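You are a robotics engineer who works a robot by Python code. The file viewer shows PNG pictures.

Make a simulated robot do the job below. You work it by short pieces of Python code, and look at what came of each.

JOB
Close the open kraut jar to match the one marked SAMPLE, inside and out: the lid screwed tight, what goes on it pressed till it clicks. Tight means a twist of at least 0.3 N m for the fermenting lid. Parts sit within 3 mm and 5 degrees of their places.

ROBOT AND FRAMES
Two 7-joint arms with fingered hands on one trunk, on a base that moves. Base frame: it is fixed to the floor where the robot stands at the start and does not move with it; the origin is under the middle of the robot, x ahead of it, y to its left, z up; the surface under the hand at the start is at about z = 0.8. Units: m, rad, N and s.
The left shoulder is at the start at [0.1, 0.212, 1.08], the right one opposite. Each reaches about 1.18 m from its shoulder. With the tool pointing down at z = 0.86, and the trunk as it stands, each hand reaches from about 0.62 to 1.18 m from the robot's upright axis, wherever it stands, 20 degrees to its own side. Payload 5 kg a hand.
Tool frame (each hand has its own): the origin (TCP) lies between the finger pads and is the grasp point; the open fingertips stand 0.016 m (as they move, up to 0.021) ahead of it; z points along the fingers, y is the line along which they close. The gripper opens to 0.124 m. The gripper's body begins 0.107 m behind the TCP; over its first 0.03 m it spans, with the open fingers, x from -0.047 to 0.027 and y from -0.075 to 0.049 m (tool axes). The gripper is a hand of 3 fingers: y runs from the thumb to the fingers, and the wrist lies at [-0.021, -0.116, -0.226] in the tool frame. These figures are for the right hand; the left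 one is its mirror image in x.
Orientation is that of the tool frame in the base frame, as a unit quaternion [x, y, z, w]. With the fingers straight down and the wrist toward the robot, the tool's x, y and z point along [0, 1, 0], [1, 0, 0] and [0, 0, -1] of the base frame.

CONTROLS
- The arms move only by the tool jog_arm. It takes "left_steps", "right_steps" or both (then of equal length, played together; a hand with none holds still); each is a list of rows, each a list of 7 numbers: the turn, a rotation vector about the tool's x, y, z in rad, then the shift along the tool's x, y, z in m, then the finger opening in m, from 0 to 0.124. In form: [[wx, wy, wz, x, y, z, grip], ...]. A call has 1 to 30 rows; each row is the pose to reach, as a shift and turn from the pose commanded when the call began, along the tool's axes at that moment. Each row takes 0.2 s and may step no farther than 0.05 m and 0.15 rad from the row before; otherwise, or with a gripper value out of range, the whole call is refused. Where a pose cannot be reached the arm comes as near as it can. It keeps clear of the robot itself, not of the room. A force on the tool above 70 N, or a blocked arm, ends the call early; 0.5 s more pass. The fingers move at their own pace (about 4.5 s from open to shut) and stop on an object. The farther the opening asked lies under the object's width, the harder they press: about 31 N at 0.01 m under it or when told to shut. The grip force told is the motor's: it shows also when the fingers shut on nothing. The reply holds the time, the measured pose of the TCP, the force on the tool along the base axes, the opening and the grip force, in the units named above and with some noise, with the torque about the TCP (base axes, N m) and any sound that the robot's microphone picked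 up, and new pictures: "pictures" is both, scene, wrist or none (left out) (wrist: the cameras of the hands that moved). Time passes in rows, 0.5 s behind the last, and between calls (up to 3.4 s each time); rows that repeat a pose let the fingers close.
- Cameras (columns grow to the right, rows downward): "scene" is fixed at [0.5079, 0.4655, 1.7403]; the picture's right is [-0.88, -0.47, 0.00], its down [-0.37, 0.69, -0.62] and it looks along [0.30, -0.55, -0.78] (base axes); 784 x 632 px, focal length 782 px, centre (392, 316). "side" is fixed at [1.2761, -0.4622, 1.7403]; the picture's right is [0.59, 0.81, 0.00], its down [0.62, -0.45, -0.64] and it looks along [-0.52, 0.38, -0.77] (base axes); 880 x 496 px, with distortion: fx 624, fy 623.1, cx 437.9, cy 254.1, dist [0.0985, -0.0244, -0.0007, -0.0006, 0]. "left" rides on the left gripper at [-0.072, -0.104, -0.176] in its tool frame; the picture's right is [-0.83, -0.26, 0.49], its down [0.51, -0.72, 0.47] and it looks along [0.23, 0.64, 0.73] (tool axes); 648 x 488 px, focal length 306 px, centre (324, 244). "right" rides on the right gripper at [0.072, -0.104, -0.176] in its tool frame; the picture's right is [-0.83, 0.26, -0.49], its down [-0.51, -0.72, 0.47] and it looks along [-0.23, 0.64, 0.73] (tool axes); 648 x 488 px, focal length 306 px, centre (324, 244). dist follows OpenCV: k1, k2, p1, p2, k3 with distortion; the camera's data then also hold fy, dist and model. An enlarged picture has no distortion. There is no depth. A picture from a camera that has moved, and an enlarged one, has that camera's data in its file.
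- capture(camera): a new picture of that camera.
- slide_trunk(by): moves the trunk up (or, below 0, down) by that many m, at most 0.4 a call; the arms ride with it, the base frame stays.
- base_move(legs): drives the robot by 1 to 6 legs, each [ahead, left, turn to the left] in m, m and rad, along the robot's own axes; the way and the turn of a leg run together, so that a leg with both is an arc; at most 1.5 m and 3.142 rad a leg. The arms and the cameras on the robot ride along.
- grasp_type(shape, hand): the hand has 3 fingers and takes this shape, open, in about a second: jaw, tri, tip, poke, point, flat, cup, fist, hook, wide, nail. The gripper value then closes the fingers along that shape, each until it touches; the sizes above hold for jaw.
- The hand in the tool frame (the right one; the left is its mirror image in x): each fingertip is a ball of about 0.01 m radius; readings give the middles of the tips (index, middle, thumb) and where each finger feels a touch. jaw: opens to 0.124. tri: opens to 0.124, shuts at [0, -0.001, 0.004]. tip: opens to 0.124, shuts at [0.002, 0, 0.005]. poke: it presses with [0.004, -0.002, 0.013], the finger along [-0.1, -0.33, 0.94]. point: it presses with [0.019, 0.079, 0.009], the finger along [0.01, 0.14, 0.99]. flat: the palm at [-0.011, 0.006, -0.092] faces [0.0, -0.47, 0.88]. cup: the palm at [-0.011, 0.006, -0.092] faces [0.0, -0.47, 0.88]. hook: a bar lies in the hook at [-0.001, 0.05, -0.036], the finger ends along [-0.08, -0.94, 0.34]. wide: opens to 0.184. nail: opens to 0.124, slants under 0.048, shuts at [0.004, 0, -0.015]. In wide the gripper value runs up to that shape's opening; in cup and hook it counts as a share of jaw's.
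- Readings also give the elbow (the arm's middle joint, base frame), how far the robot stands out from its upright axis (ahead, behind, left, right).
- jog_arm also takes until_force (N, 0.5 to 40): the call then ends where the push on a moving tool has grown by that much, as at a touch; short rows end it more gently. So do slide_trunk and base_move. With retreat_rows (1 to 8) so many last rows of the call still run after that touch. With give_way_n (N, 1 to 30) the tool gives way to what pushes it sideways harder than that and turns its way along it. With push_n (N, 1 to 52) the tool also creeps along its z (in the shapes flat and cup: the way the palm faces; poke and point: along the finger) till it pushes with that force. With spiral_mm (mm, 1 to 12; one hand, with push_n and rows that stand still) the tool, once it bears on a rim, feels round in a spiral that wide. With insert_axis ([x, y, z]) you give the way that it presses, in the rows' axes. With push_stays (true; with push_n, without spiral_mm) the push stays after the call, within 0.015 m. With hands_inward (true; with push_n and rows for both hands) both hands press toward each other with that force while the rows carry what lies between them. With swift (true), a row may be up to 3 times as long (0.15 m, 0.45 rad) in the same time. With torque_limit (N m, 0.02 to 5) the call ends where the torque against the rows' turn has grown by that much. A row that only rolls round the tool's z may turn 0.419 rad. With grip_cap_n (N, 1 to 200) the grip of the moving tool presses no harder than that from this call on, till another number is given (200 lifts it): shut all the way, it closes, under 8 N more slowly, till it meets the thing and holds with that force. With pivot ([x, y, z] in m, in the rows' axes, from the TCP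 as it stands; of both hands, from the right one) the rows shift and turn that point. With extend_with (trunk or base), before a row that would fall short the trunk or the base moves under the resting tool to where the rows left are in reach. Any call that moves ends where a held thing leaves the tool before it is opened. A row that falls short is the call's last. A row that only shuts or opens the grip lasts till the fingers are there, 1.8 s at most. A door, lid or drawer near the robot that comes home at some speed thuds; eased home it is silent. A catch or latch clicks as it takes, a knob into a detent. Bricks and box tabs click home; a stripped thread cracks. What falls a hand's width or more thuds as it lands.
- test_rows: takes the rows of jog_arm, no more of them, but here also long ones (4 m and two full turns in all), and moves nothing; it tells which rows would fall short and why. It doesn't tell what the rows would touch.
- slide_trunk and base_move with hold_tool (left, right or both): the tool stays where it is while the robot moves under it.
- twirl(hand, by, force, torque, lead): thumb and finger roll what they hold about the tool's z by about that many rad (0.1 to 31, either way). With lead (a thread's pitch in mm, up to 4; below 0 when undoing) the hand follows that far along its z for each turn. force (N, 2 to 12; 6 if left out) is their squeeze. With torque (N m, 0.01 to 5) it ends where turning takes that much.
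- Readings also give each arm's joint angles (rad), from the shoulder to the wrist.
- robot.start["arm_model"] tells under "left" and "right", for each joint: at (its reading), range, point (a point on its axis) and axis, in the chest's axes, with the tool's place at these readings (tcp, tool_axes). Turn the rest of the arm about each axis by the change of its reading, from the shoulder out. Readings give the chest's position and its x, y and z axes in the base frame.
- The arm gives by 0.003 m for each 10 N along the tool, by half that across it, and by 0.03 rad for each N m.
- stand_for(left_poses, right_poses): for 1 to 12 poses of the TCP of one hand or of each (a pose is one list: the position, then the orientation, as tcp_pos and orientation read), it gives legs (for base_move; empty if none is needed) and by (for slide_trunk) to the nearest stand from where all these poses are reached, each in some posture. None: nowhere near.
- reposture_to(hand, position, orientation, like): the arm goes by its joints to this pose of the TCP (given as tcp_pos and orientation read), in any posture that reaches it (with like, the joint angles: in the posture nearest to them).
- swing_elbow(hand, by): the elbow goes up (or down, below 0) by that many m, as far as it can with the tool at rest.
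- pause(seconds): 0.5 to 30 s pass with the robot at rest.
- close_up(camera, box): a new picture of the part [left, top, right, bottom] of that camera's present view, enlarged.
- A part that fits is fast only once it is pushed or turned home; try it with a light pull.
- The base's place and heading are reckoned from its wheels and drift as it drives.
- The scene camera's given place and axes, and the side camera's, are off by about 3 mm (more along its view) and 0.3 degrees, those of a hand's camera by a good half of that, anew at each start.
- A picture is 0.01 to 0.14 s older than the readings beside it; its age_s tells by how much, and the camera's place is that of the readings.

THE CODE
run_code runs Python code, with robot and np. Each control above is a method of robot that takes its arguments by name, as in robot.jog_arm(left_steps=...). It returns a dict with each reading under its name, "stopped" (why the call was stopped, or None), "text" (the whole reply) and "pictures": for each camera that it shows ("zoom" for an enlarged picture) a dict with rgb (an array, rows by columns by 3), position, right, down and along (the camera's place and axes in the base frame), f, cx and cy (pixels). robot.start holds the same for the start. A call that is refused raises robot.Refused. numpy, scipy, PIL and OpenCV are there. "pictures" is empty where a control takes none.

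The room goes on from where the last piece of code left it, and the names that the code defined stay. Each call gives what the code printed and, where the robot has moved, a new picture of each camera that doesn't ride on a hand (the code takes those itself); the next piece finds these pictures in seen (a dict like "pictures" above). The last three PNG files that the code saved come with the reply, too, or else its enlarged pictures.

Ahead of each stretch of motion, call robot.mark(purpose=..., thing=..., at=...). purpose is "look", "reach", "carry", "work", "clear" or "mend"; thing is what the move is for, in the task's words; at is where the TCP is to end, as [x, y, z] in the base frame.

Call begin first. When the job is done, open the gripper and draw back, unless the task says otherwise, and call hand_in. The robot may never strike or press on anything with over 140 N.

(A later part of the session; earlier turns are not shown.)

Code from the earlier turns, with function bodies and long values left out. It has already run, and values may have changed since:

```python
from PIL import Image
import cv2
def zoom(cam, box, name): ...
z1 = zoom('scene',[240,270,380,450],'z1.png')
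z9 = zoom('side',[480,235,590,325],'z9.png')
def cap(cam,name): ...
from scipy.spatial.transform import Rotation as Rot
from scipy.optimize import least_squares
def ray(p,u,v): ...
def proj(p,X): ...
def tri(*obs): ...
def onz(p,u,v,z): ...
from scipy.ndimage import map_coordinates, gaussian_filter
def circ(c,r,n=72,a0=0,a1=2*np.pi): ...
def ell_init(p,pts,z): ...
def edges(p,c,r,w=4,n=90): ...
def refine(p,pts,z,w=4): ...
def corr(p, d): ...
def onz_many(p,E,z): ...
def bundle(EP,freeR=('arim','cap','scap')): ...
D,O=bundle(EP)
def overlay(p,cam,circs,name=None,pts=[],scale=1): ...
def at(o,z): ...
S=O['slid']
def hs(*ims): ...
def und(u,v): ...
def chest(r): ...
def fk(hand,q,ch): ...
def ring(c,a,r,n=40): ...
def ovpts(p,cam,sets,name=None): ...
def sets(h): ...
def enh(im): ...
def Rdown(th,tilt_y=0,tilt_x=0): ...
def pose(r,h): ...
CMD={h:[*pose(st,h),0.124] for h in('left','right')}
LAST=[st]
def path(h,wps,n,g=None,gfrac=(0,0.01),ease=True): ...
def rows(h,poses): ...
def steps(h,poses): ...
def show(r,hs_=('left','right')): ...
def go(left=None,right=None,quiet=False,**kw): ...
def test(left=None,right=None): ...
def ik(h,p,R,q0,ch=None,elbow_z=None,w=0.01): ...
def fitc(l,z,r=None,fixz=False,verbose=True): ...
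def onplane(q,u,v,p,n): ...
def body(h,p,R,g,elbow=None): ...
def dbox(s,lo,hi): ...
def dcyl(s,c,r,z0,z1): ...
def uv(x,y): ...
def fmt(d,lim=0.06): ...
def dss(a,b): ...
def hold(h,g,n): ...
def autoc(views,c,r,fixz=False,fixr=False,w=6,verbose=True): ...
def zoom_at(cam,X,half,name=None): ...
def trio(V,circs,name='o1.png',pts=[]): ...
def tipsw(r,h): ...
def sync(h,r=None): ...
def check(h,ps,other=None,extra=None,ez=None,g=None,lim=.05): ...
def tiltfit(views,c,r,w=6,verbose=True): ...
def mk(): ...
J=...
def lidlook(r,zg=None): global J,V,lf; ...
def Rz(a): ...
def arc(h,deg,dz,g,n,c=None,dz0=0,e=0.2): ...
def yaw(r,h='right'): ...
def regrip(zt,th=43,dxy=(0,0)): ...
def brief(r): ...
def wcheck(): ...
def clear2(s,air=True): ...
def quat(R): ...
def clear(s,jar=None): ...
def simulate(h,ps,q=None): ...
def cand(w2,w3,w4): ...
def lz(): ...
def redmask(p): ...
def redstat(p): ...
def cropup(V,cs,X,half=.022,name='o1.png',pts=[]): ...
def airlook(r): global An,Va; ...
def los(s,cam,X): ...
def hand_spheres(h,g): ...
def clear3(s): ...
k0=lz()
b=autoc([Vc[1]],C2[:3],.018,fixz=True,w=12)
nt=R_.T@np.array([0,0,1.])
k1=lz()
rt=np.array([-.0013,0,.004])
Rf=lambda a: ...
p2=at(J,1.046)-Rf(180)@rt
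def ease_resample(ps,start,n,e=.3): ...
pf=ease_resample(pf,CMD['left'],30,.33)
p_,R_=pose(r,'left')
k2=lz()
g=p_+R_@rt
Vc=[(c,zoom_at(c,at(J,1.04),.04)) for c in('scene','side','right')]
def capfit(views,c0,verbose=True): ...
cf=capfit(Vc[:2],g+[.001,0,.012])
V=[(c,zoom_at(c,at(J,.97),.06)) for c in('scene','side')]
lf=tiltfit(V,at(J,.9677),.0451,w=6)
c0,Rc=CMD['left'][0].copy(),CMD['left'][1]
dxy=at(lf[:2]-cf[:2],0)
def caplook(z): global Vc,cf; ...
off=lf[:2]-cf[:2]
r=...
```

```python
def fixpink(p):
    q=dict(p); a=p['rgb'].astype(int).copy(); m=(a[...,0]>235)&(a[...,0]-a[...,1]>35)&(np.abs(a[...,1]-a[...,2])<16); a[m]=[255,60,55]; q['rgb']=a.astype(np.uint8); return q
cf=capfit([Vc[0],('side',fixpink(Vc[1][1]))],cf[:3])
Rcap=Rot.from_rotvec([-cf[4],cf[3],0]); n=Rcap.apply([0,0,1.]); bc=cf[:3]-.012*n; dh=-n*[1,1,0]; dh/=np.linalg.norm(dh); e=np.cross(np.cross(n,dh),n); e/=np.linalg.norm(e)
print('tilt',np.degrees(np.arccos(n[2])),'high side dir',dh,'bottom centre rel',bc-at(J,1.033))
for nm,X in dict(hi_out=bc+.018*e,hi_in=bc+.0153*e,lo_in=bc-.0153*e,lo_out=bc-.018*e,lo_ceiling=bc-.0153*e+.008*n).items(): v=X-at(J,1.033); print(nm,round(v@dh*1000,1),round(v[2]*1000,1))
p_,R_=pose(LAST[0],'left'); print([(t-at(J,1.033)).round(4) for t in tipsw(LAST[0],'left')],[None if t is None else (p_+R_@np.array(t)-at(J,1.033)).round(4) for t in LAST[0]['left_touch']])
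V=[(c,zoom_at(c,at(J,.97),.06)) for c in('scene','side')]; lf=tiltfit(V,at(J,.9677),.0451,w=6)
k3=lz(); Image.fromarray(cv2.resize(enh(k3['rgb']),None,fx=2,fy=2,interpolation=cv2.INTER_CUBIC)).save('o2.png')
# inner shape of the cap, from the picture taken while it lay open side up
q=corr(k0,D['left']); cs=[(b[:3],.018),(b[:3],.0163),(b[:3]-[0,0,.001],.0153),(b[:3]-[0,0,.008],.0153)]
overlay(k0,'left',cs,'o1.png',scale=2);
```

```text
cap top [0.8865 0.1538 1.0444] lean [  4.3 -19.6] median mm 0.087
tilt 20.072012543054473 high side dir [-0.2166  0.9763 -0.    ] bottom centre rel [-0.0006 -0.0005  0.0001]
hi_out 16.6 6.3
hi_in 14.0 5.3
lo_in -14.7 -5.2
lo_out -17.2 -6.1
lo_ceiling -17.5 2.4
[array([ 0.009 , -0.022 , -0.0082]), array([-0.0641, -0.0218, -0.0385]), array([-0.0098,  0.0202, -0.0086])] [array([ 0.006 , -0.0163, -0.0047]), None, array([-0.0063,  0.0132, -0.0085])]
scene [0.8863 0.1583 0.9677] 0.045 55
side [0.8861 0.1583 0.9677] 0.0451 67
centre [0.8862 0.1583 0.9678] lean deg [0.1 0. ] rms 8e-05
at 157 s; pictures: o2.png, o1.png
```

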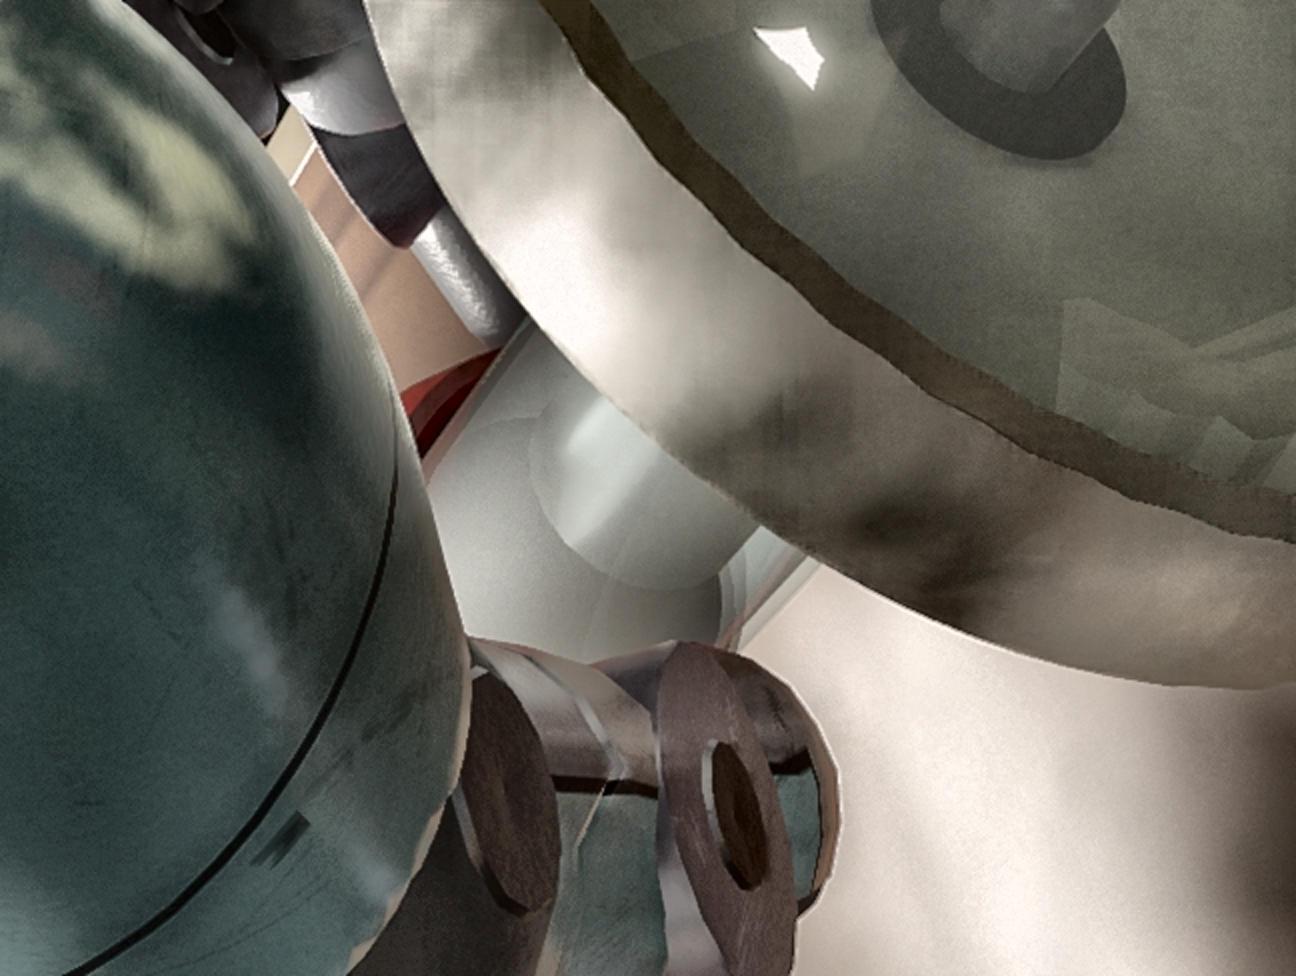

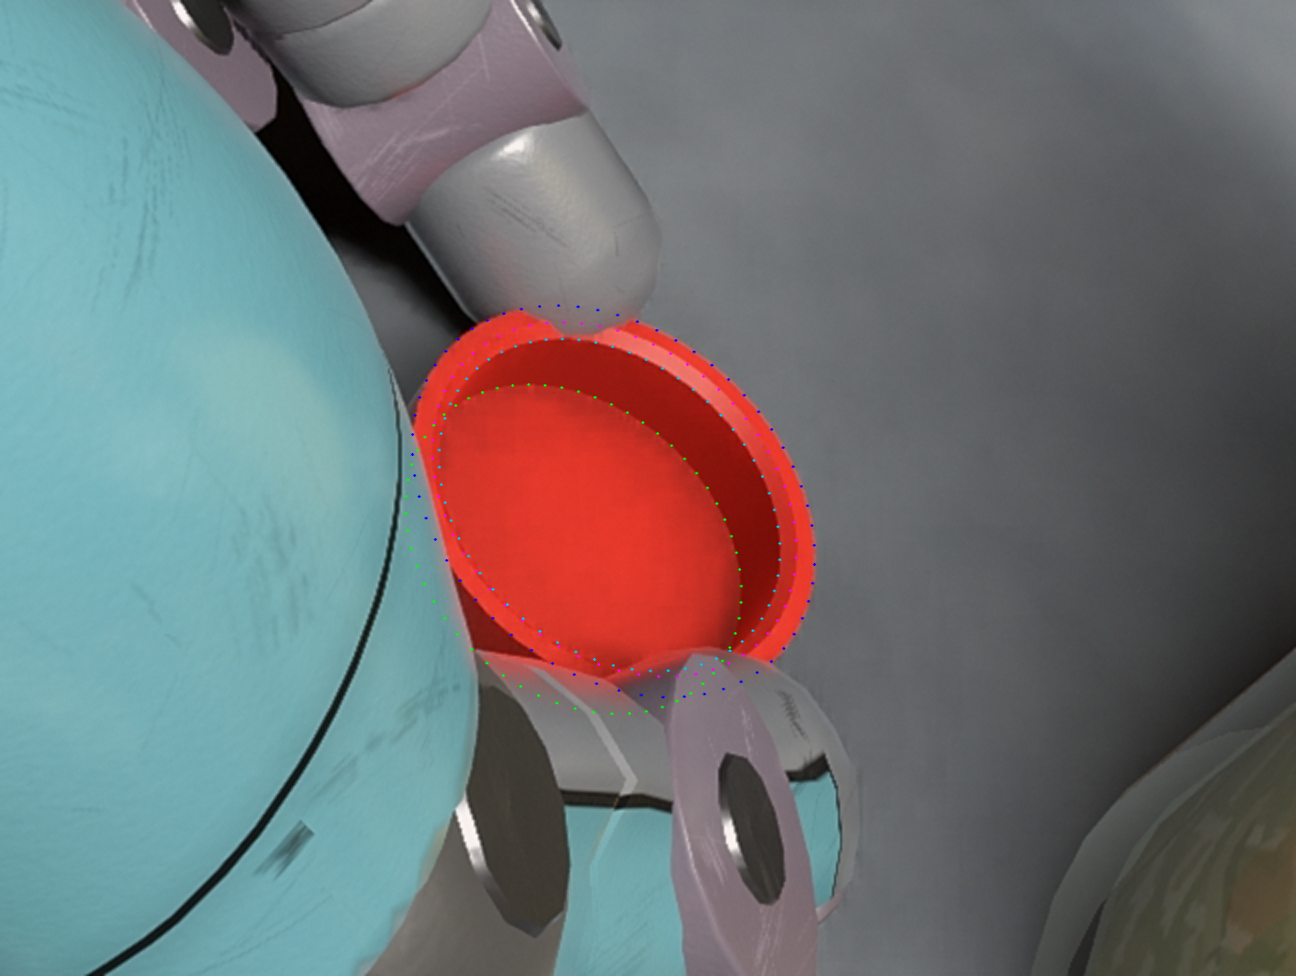

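```python
c0,Rc=CMD['left'][0].copy(),CMD['left'][1]
robot.mark(purpose='mend',thing='red cap of the airlock',at=c0.tolist())
r=go(left=[(c0,Rc,.033),(c0,Rc,.042)])
def caplook(z):
    global cf,Vc
    Vc=[(c,zoom_at(c,at(J,1.035),.04)) for c in('scene','side','right')]
    cf=capfit([Vc[0],('side',fixpink(Vc[1][1]))],at(J,z)); cropup(Vc,[(at(J,1.037),.0165),(at(J,1.025),.018)],at(J,1.03),half=.035)
caplook(1.04)
```

```text
t 158.8 stopped: None
   left_tcp_pos [0.8829, 0.156, 1.0225]
   left_orientation [0.461, 0.095, 0.871, -0.143]
   left_wrist_force [0.1, -0.1, 0.3]
   left_mean force [-0.35, -0.12, 0.25]
   left_torque [-0.04, -0.01, -0.05]
   left_gripper_width 0.0391
   left_grasp_force 0.0
   left_shape tip
   left_fingertips [[0.0, 0.0319, 0.0055], [0.013, -0.0047, -0.058], [0.0001, -0.0306, 0.0043]]
   left_joint angles [2.135, 0.866, -1.855, 1.934, -1.002, -1.047, 0.4]
   left_elbow [0.4374, 0.5533, 1.049]
   left joints allow a turn about the tool's z of [2.618, -2.967]
   robot x, y, heading [0.0008, -0.0019, -0.0]
   chest position [0.085, -0.0008, 1.0926]
cap top [0.8862 0.158  1.0385] lean [-0.2 -0.9] median mm 0.074
at 159 s; pictures: scene, side, o1.png
```

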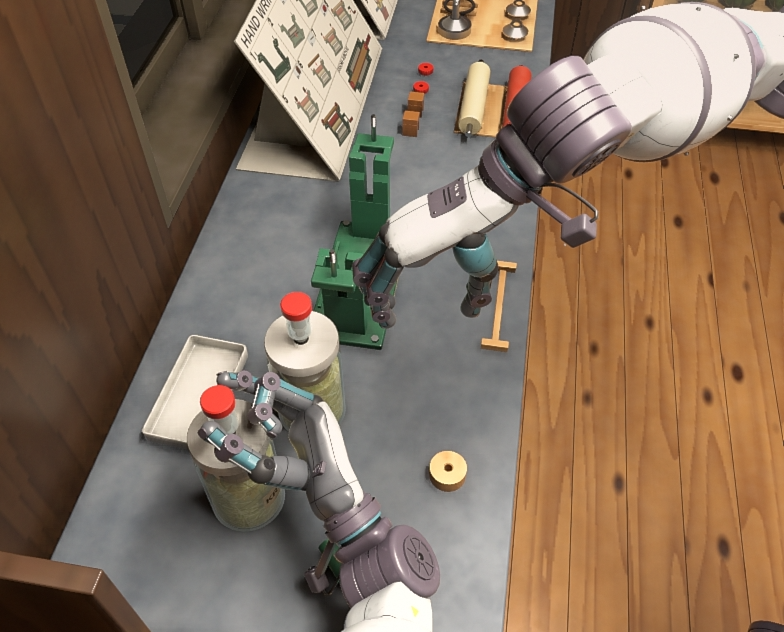

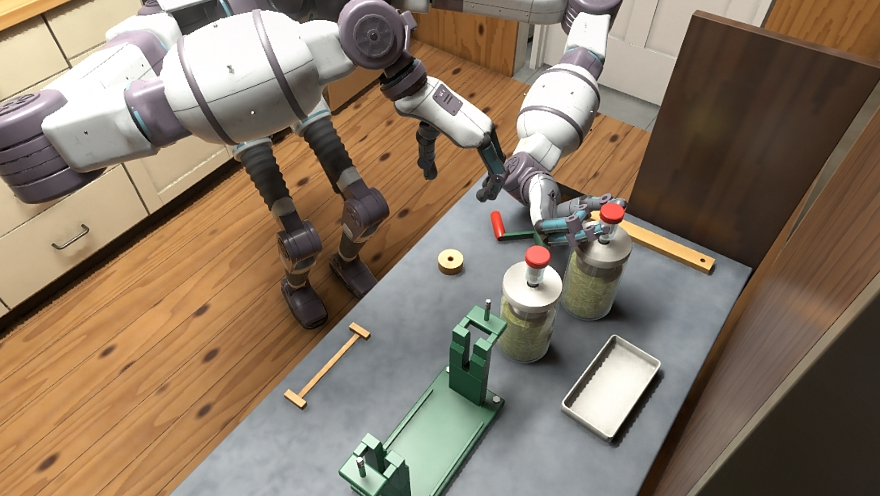

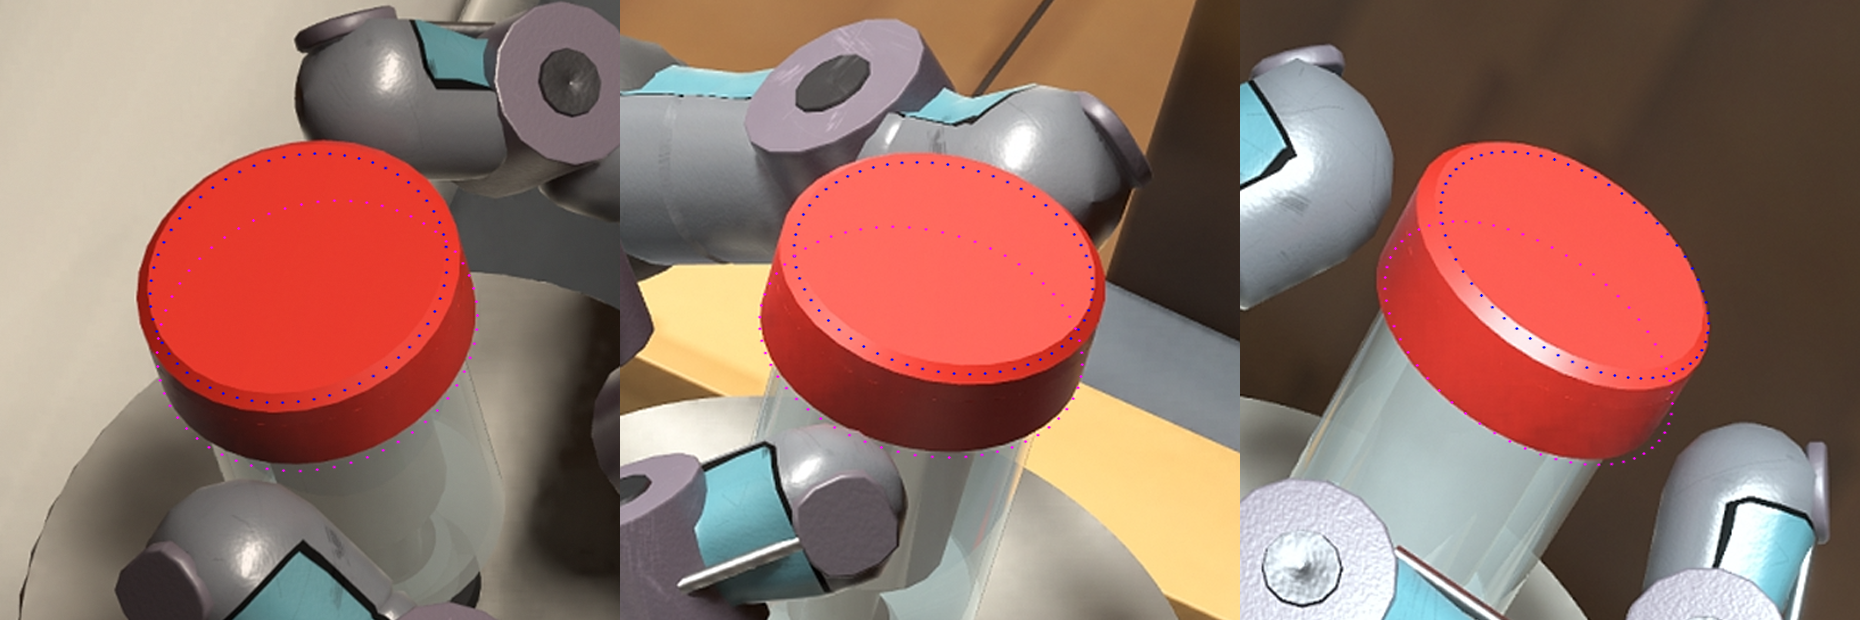

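```python
c1=c0+[-.0003,.0002,.0085]
robot.mark(purpose='work',thing='red cap of the airlock',at=(c1-[0,0,.0015]).tolist())
r=go(left=[(c0+(c1-c0)*.5,Rc,.042),(c1,Rc,.042),(c1,Rc,.039),(c1,Rc,.020)],grip_cap_n=20)
p_,R_=pose(r,'left'); print([None if t is None else (p_+R_@np.array(t)-at(J,1.0325)).round(4) for t in r.get('left_touch',[])])
caplook(1.0385)
```

```text
t 161.1 stopped: None
   left_tcp_pos [0.8825, 0.1568, 1.0313]
   left_orientation [0.461, 0.095, 0.871, -0.143]
   left_wrist_force [0.7, -1.3, 0.9]
   left_mean force [0.47, -0.26, 0.23]
   left_torque [0.02, -0.03, -0.01]
   left_gripper_width 0.0302
   left_grasp_force 20.4
   left_shape tip
   left_fingertips [[-0.0016, 0.0235, 0.0049], [0.0116, -0.0041, -0.065], [-0.0009, -0.0257, 0.0026]]
   left_touch [[-0.0004, 0.0181, 0.0049], None, [0.0003, -0.0185, 0.0037]]
   left_joint angles [2.143, 0.873, -1.845, 1.943, -0.99, -1.037, 0.391]
   left_elbow [0.4307, 0.5558, 1.0488]
   left joints allow a turn about the tool's z of [2.618, -2.967]
   robot x, y, heading [0.0008, -0.0019, -0.0]
   chest position [0.0851, -0.0009, 1.0926]
[array([ 0.0064, -0.017 ,  0.0018]), None, array([-0.0072,  0.017 ,  0.0005])]
cap top [0.8857 0.1584 1.0387] lean [-0.3 -1.5] median mm 0.11
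at 161 s; pictures: scene, side, o1.png
```

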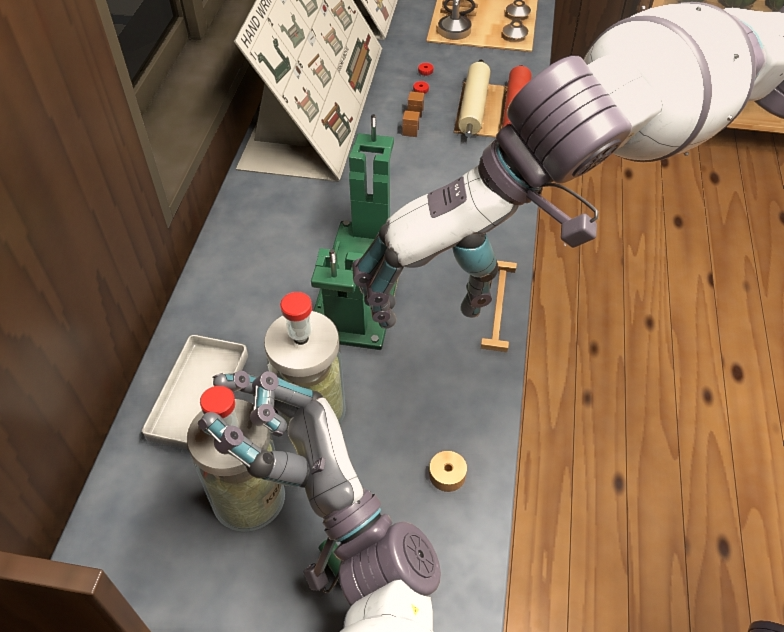

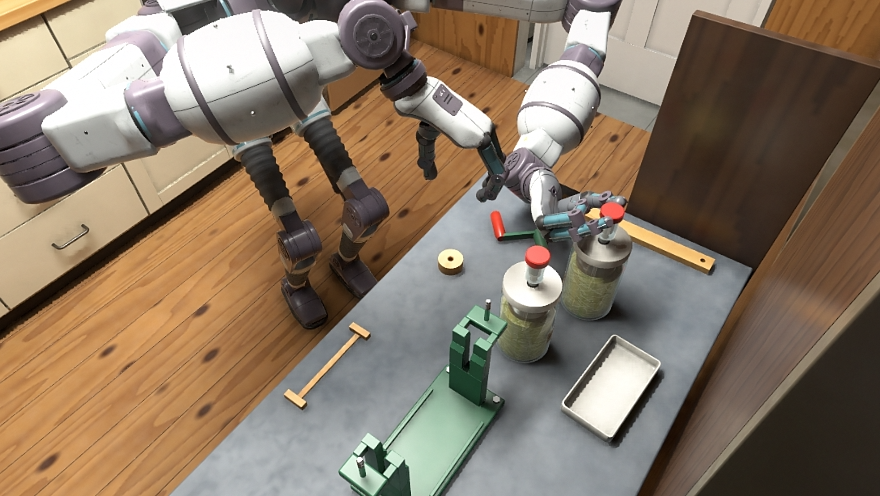

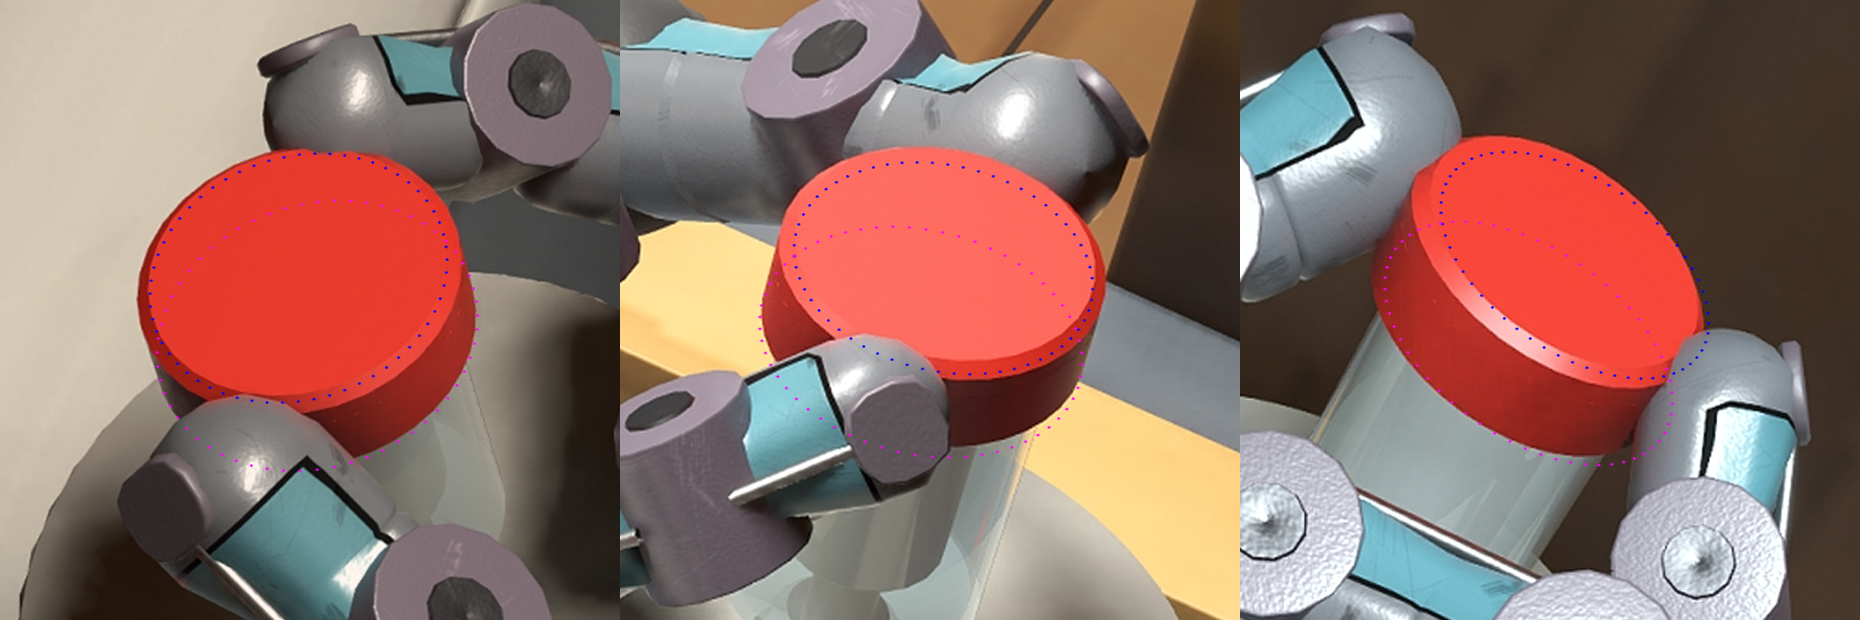

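```python
zh2=R_[:,2]*[1,1,0]; zh2/=np.linalg.norm(zh2)
ds=np.arange(.0007,.0071,.0007)
r=go(left=[(c1+[.0003,0,0]-[0,0,d]-zh2*.15*max(0,d-.002),Rc,.020) for d in ds],until_force=10)
p_,R_=pose(r,'left'); print([None if t is None else (p_+R_@np.array(t)-at(J,1.031)).round(4) for t in r.get('left_touch',[])])
caplook(1.0375)
```

```text
t 163.4 stopped: None
   left_tcp_pos [0.8815, 0.1575, 1.0294]
   left_orientation [0.459, 0.095, 0.872, -0.142]
   left_wrist_force [3.2, 1.1, 9.4]
   left_torque [0.0, -0.06, 0.02]
   left_gripper_width 0.0296
   left_grasp_force 19.9
   left_shape tip
   left_fingertips [[-0.0016, 0.0235, 0.0049], [0.0117, -0.0038, -0.071], [0.0005, -0.0245, 0.0031]]
   left_touch [[0.0006, 0.0173, 0.0053], None, [0.0006, -0.0182, 0.004]]
   left_joint angles [2.133, 0.867, -1.841, 1.936, -1.002, -1.04, 0.394]
   left_elbow [0.4355, 0.5531, 1.0488]
   left joints allow a turn about the tool's z of [2.618, -2.967]
   robot x, y, heading [0.0008, -0.0019, -0.0]
   chest position [0.0823, 0.0005, 1.0933]
[array([ 0.0049, -0.0156,  0.0025]), None, array([-0.008 ,  0.0174,  0.0005])]
cap top [0.8854 0.1582 1.0382] lean [-0.4 -1. ] median mm 0.097
at 163 s; pictures: scene, side, o1.png
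```

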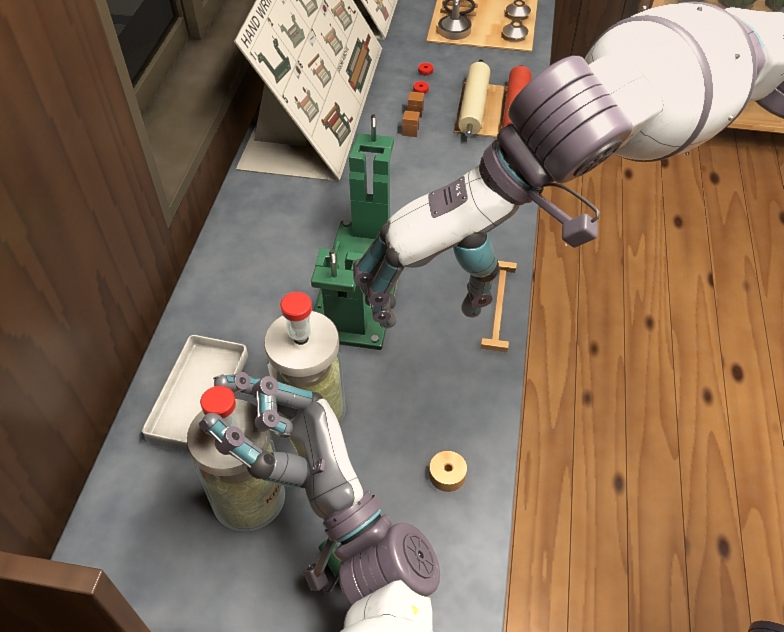

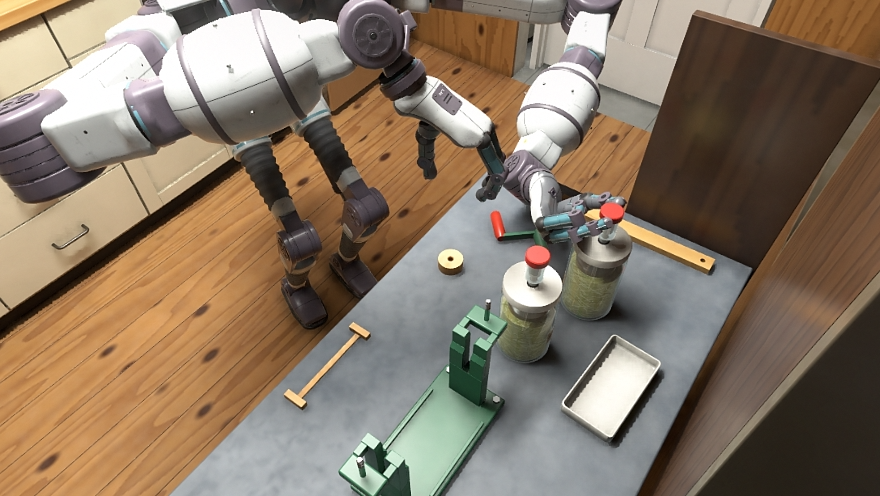

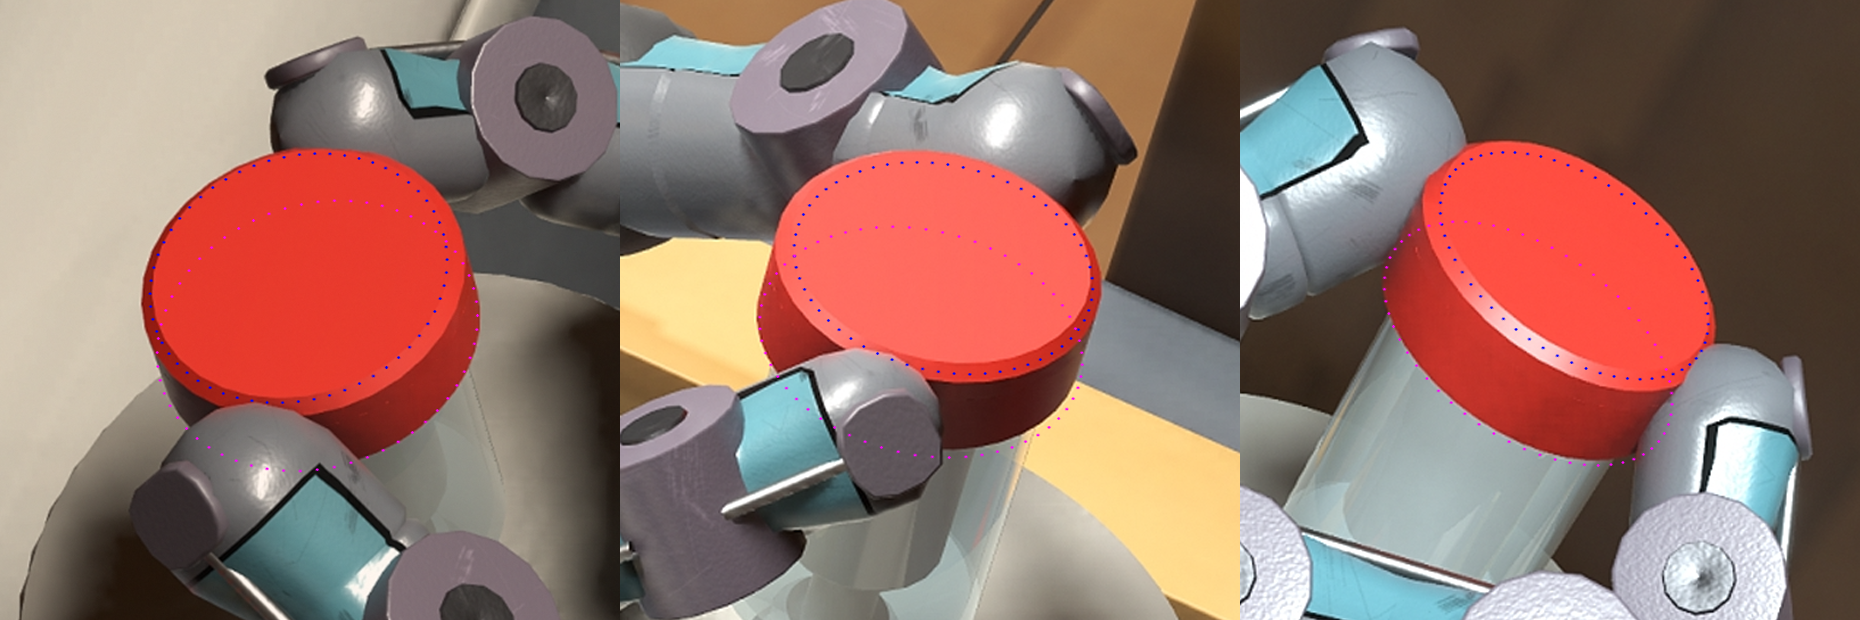

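```python
c2=CMD['left'][0].copy()
r=go(left=[(c2+[.0009,.0003,0]-[0,0,d],Rc,.018) for d in np.arange(.0006,.0037,.0006)],until_force=10,grip_cap_n=26)
p_,R_=pose(r,'left'); print([None if t is None else (p_+R_@np.array(t)-at(J,1.031)).round(4) for t in r.get('left_touch',[])])
caplook(1.0375)
```

```text
t 165.1 stopped: None
   left_tcp_pos [0.8815, 0.1564, 1.0272]
   left_orientation [0.457, 0.095, 0.873, -0.144]
   left_wrist_force [-0.5, 0.8, 11.3]
   left_torque [0.06, -0.04, -0.02]
   left_gripper_width 0.0259
   left_grasp_force 25.2
   left_shape tip
   left_fingertips [[-0.0012, 0.0237, 0.0045], [0.0117, -0.0038, -0.071], [0.0015, -0.0249, 0.0024]]
   left_touch [[-0.0007, 0.018, 0.0048], None, [0.0009, -0.0173, 0.0038]]
   left_joint angles [2.126, 0.867, -1.84, 1.929, -1.009, -1.04, 0.4]
   left_elbow [0.4358, 0.5539, 1.0441]
   left joints allow a turn about the tool's z of [2.618, -2.967]
   robot x, y, heading [0.0008, -0.0019, -0.0]
   chest position [0.0818, 0.0005, 1.0933]
   heard snap
[array([ 0.0055, -0.0173, -0.0011]), None, array([-0.0081,  0.0154, -0.0015])]
cap top [0.8862 0.1582 1.0372] lean [-0.3 -0.6] median mm 0.092
at 165 s; pictures: scene, side, o1.png
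```

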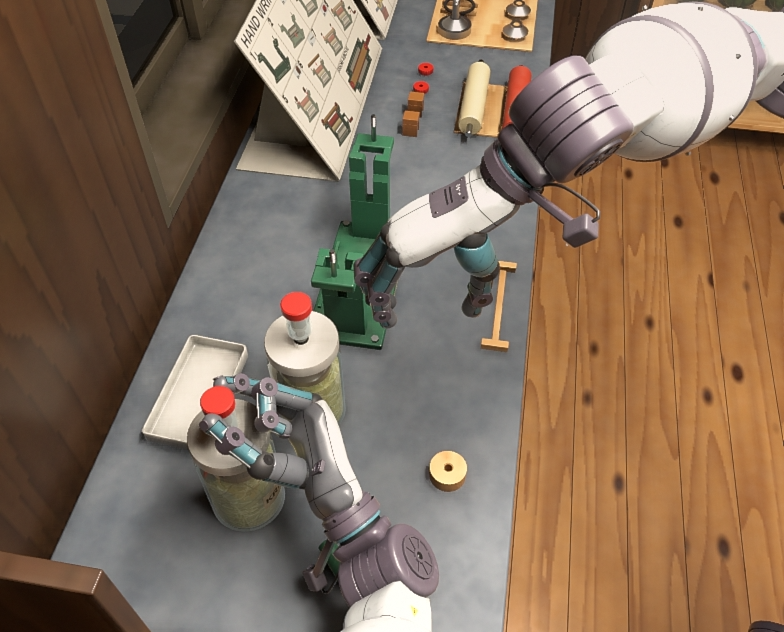

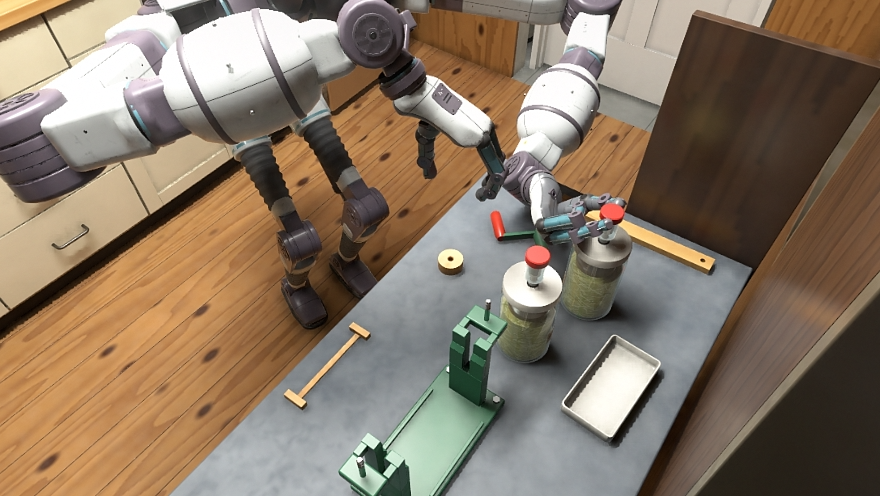

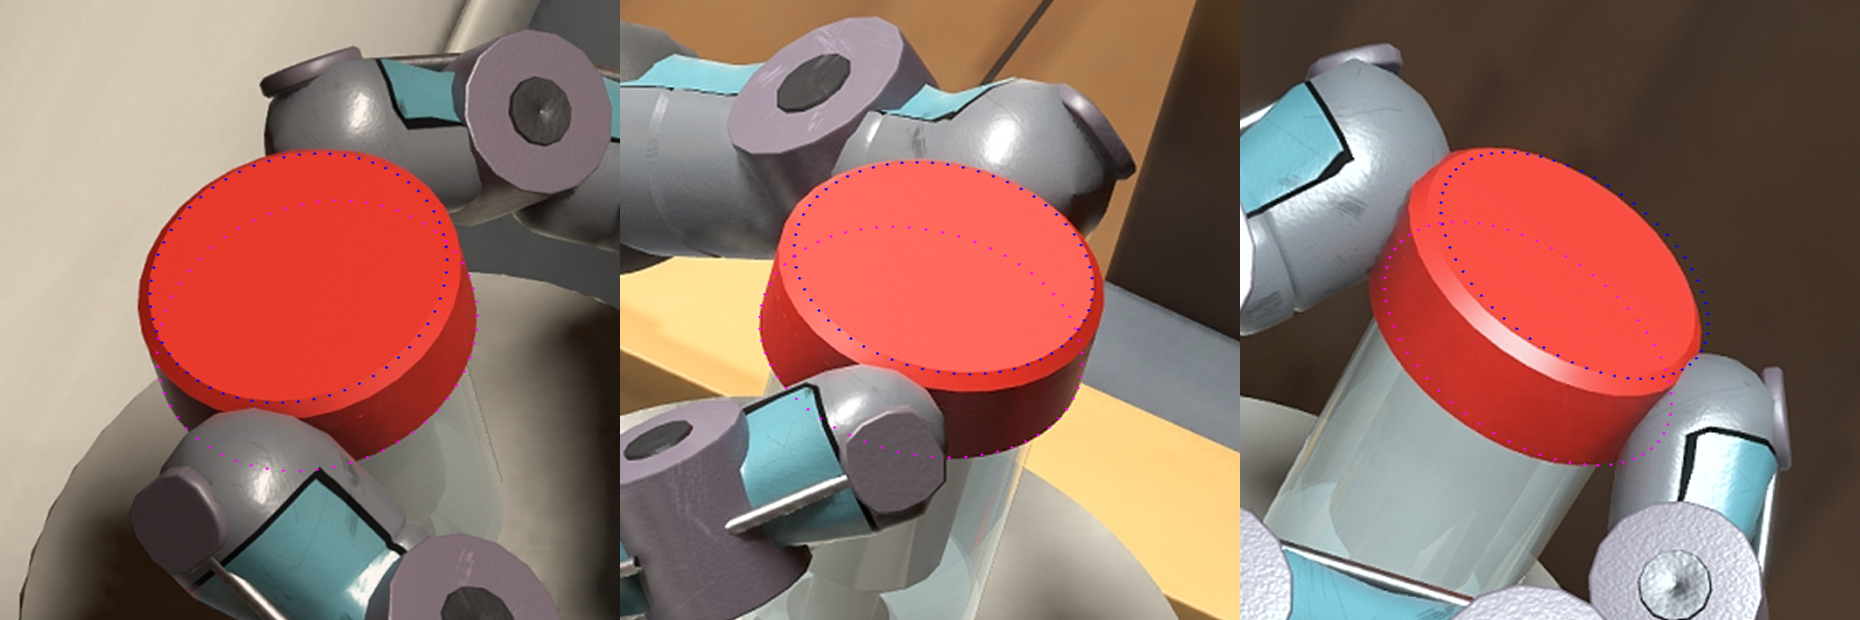

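```python
c3=CMD['left'][0].copy()
r=go(left=[(c3+[0,0,d]+zh2*.05*d,Rc,.018) for d in(.0015,.003,.0045,.0056,.0064,.007,.007)],grip_cap_n=20)
caplook(1.037)
```

```text
t 166.7 stopped: None
   left_tcp_pos [0.8825, 0.1573, 1.0282]
   left_orientation [0.46, 0.093, 0.871, -0.143]
   left_wrist_force [-2.6, -2.0, 1.8]
   left_torque [0.1, 0.04, 0.06]
   left_gripper_width 0.0276
   left_grasp_force 19.7
   left_shape tip
   left_fingertips [[-0.0024, 0.0222, 0.0053], [0.0117, -0.0038, -0.071], [0.0003, -0.025, 0.0024]]
   left_touch [[-0.0008, 0.0168, 0.0049], None, [0.0, -0.018, 0.0035]]
   left_joint angles [2.15, 0.867, -1.861, 1.937, -0.991, -1.044, 0.396]
   left_elbow [0.4369, 0.5576, 1.0499]
   left joints allow a turn about the tool's z of [2.618, -2.967]
   robot x, y, heading [0.0008, -0.0019, -0.0]
   chest position [0.0828, 0.0004, 1.0928]
cap top [0.8863 0.1584 1.0373] lean [-0.3 -0.5] median mm 0.098
at 167 s; pictures: scene, side, o1.png
```

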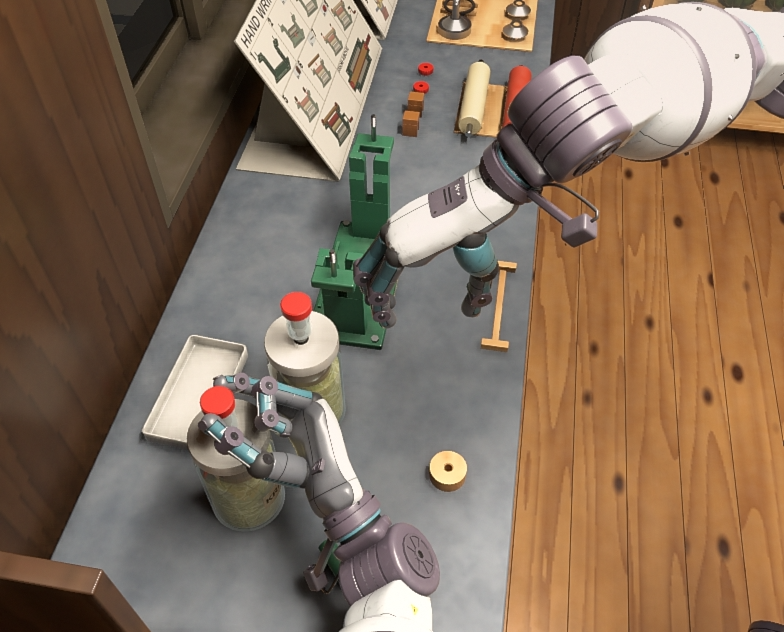

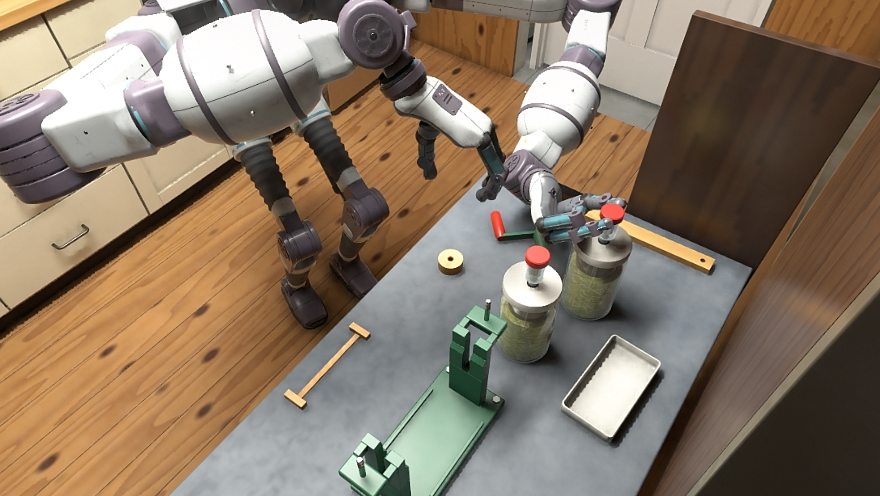

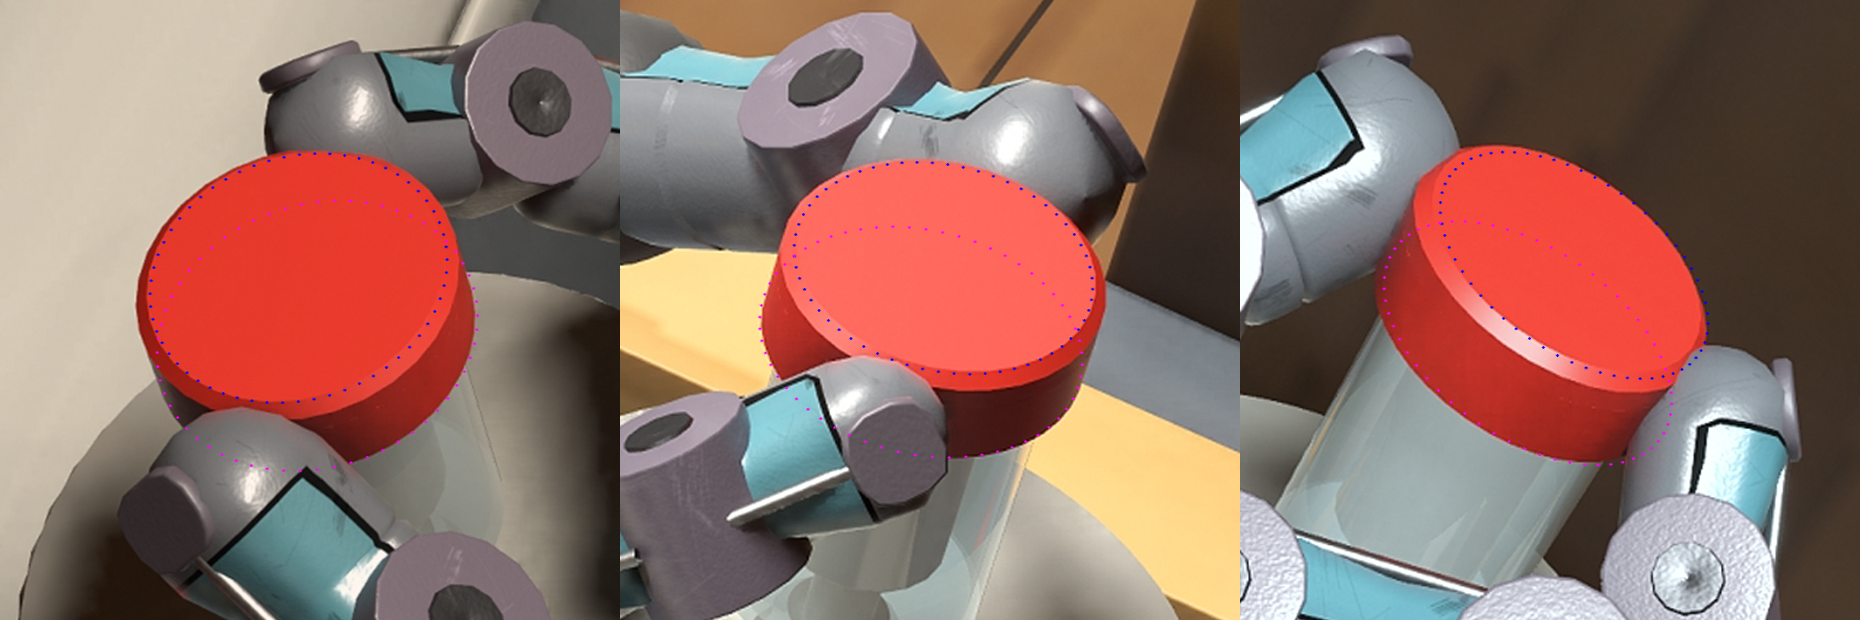

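```python
c4=CMD['left'][0].copy()
r=go(left=[(c4+[-.0009,-.0006,d],Rc,.018) for d in(.0008,.0016,.0024,.0024,.0024)])
caplook(1.037)
```

```text
t 167.7 stopped: None
   left_tcp_pos [0.883, 0.1569, 1.0304]
   left_orientation [0.461, 0.093, 0.871, -0.143]
   left_wrist_force [-0.2, -0.5, -0.1]
   left_mean force [-0.43, -0.33, -0.01]
   left_torque [0.08, 0.05, 0.03]
   left_gripper_width 0.0278
   left_grasp_force 20.1
   left_shape tip
   left_fingertips [[-0.0033, 0.0236, 0.0039], [0.0117, -0.0038, -0.071], [-0.002, -0.0247, 0.0034]]
   left_touch [[-0.0026, 0.0168, 0.0058], None, [-0.0002, -0.0177, 0.0037]]
   left_joint angles [2.152, 0.869, -1.859, 1.943, -0.986, -1.042, 0.391]
   left_elbow [0.4356, 0.5541, 1.0538]
   left joints allow a turn about the tool's z of [2.618, -2.967]
   robot x, y, heading [0.0008, -0.0019, -0.0]
   chest position [0.0839, -0.0001, 1.092]
cap top [0.8862 0.1584 1.0373] lean [-0.3 -0.3] median mm 0.094
at 168 s; pictures: scene, side, o1.png
```

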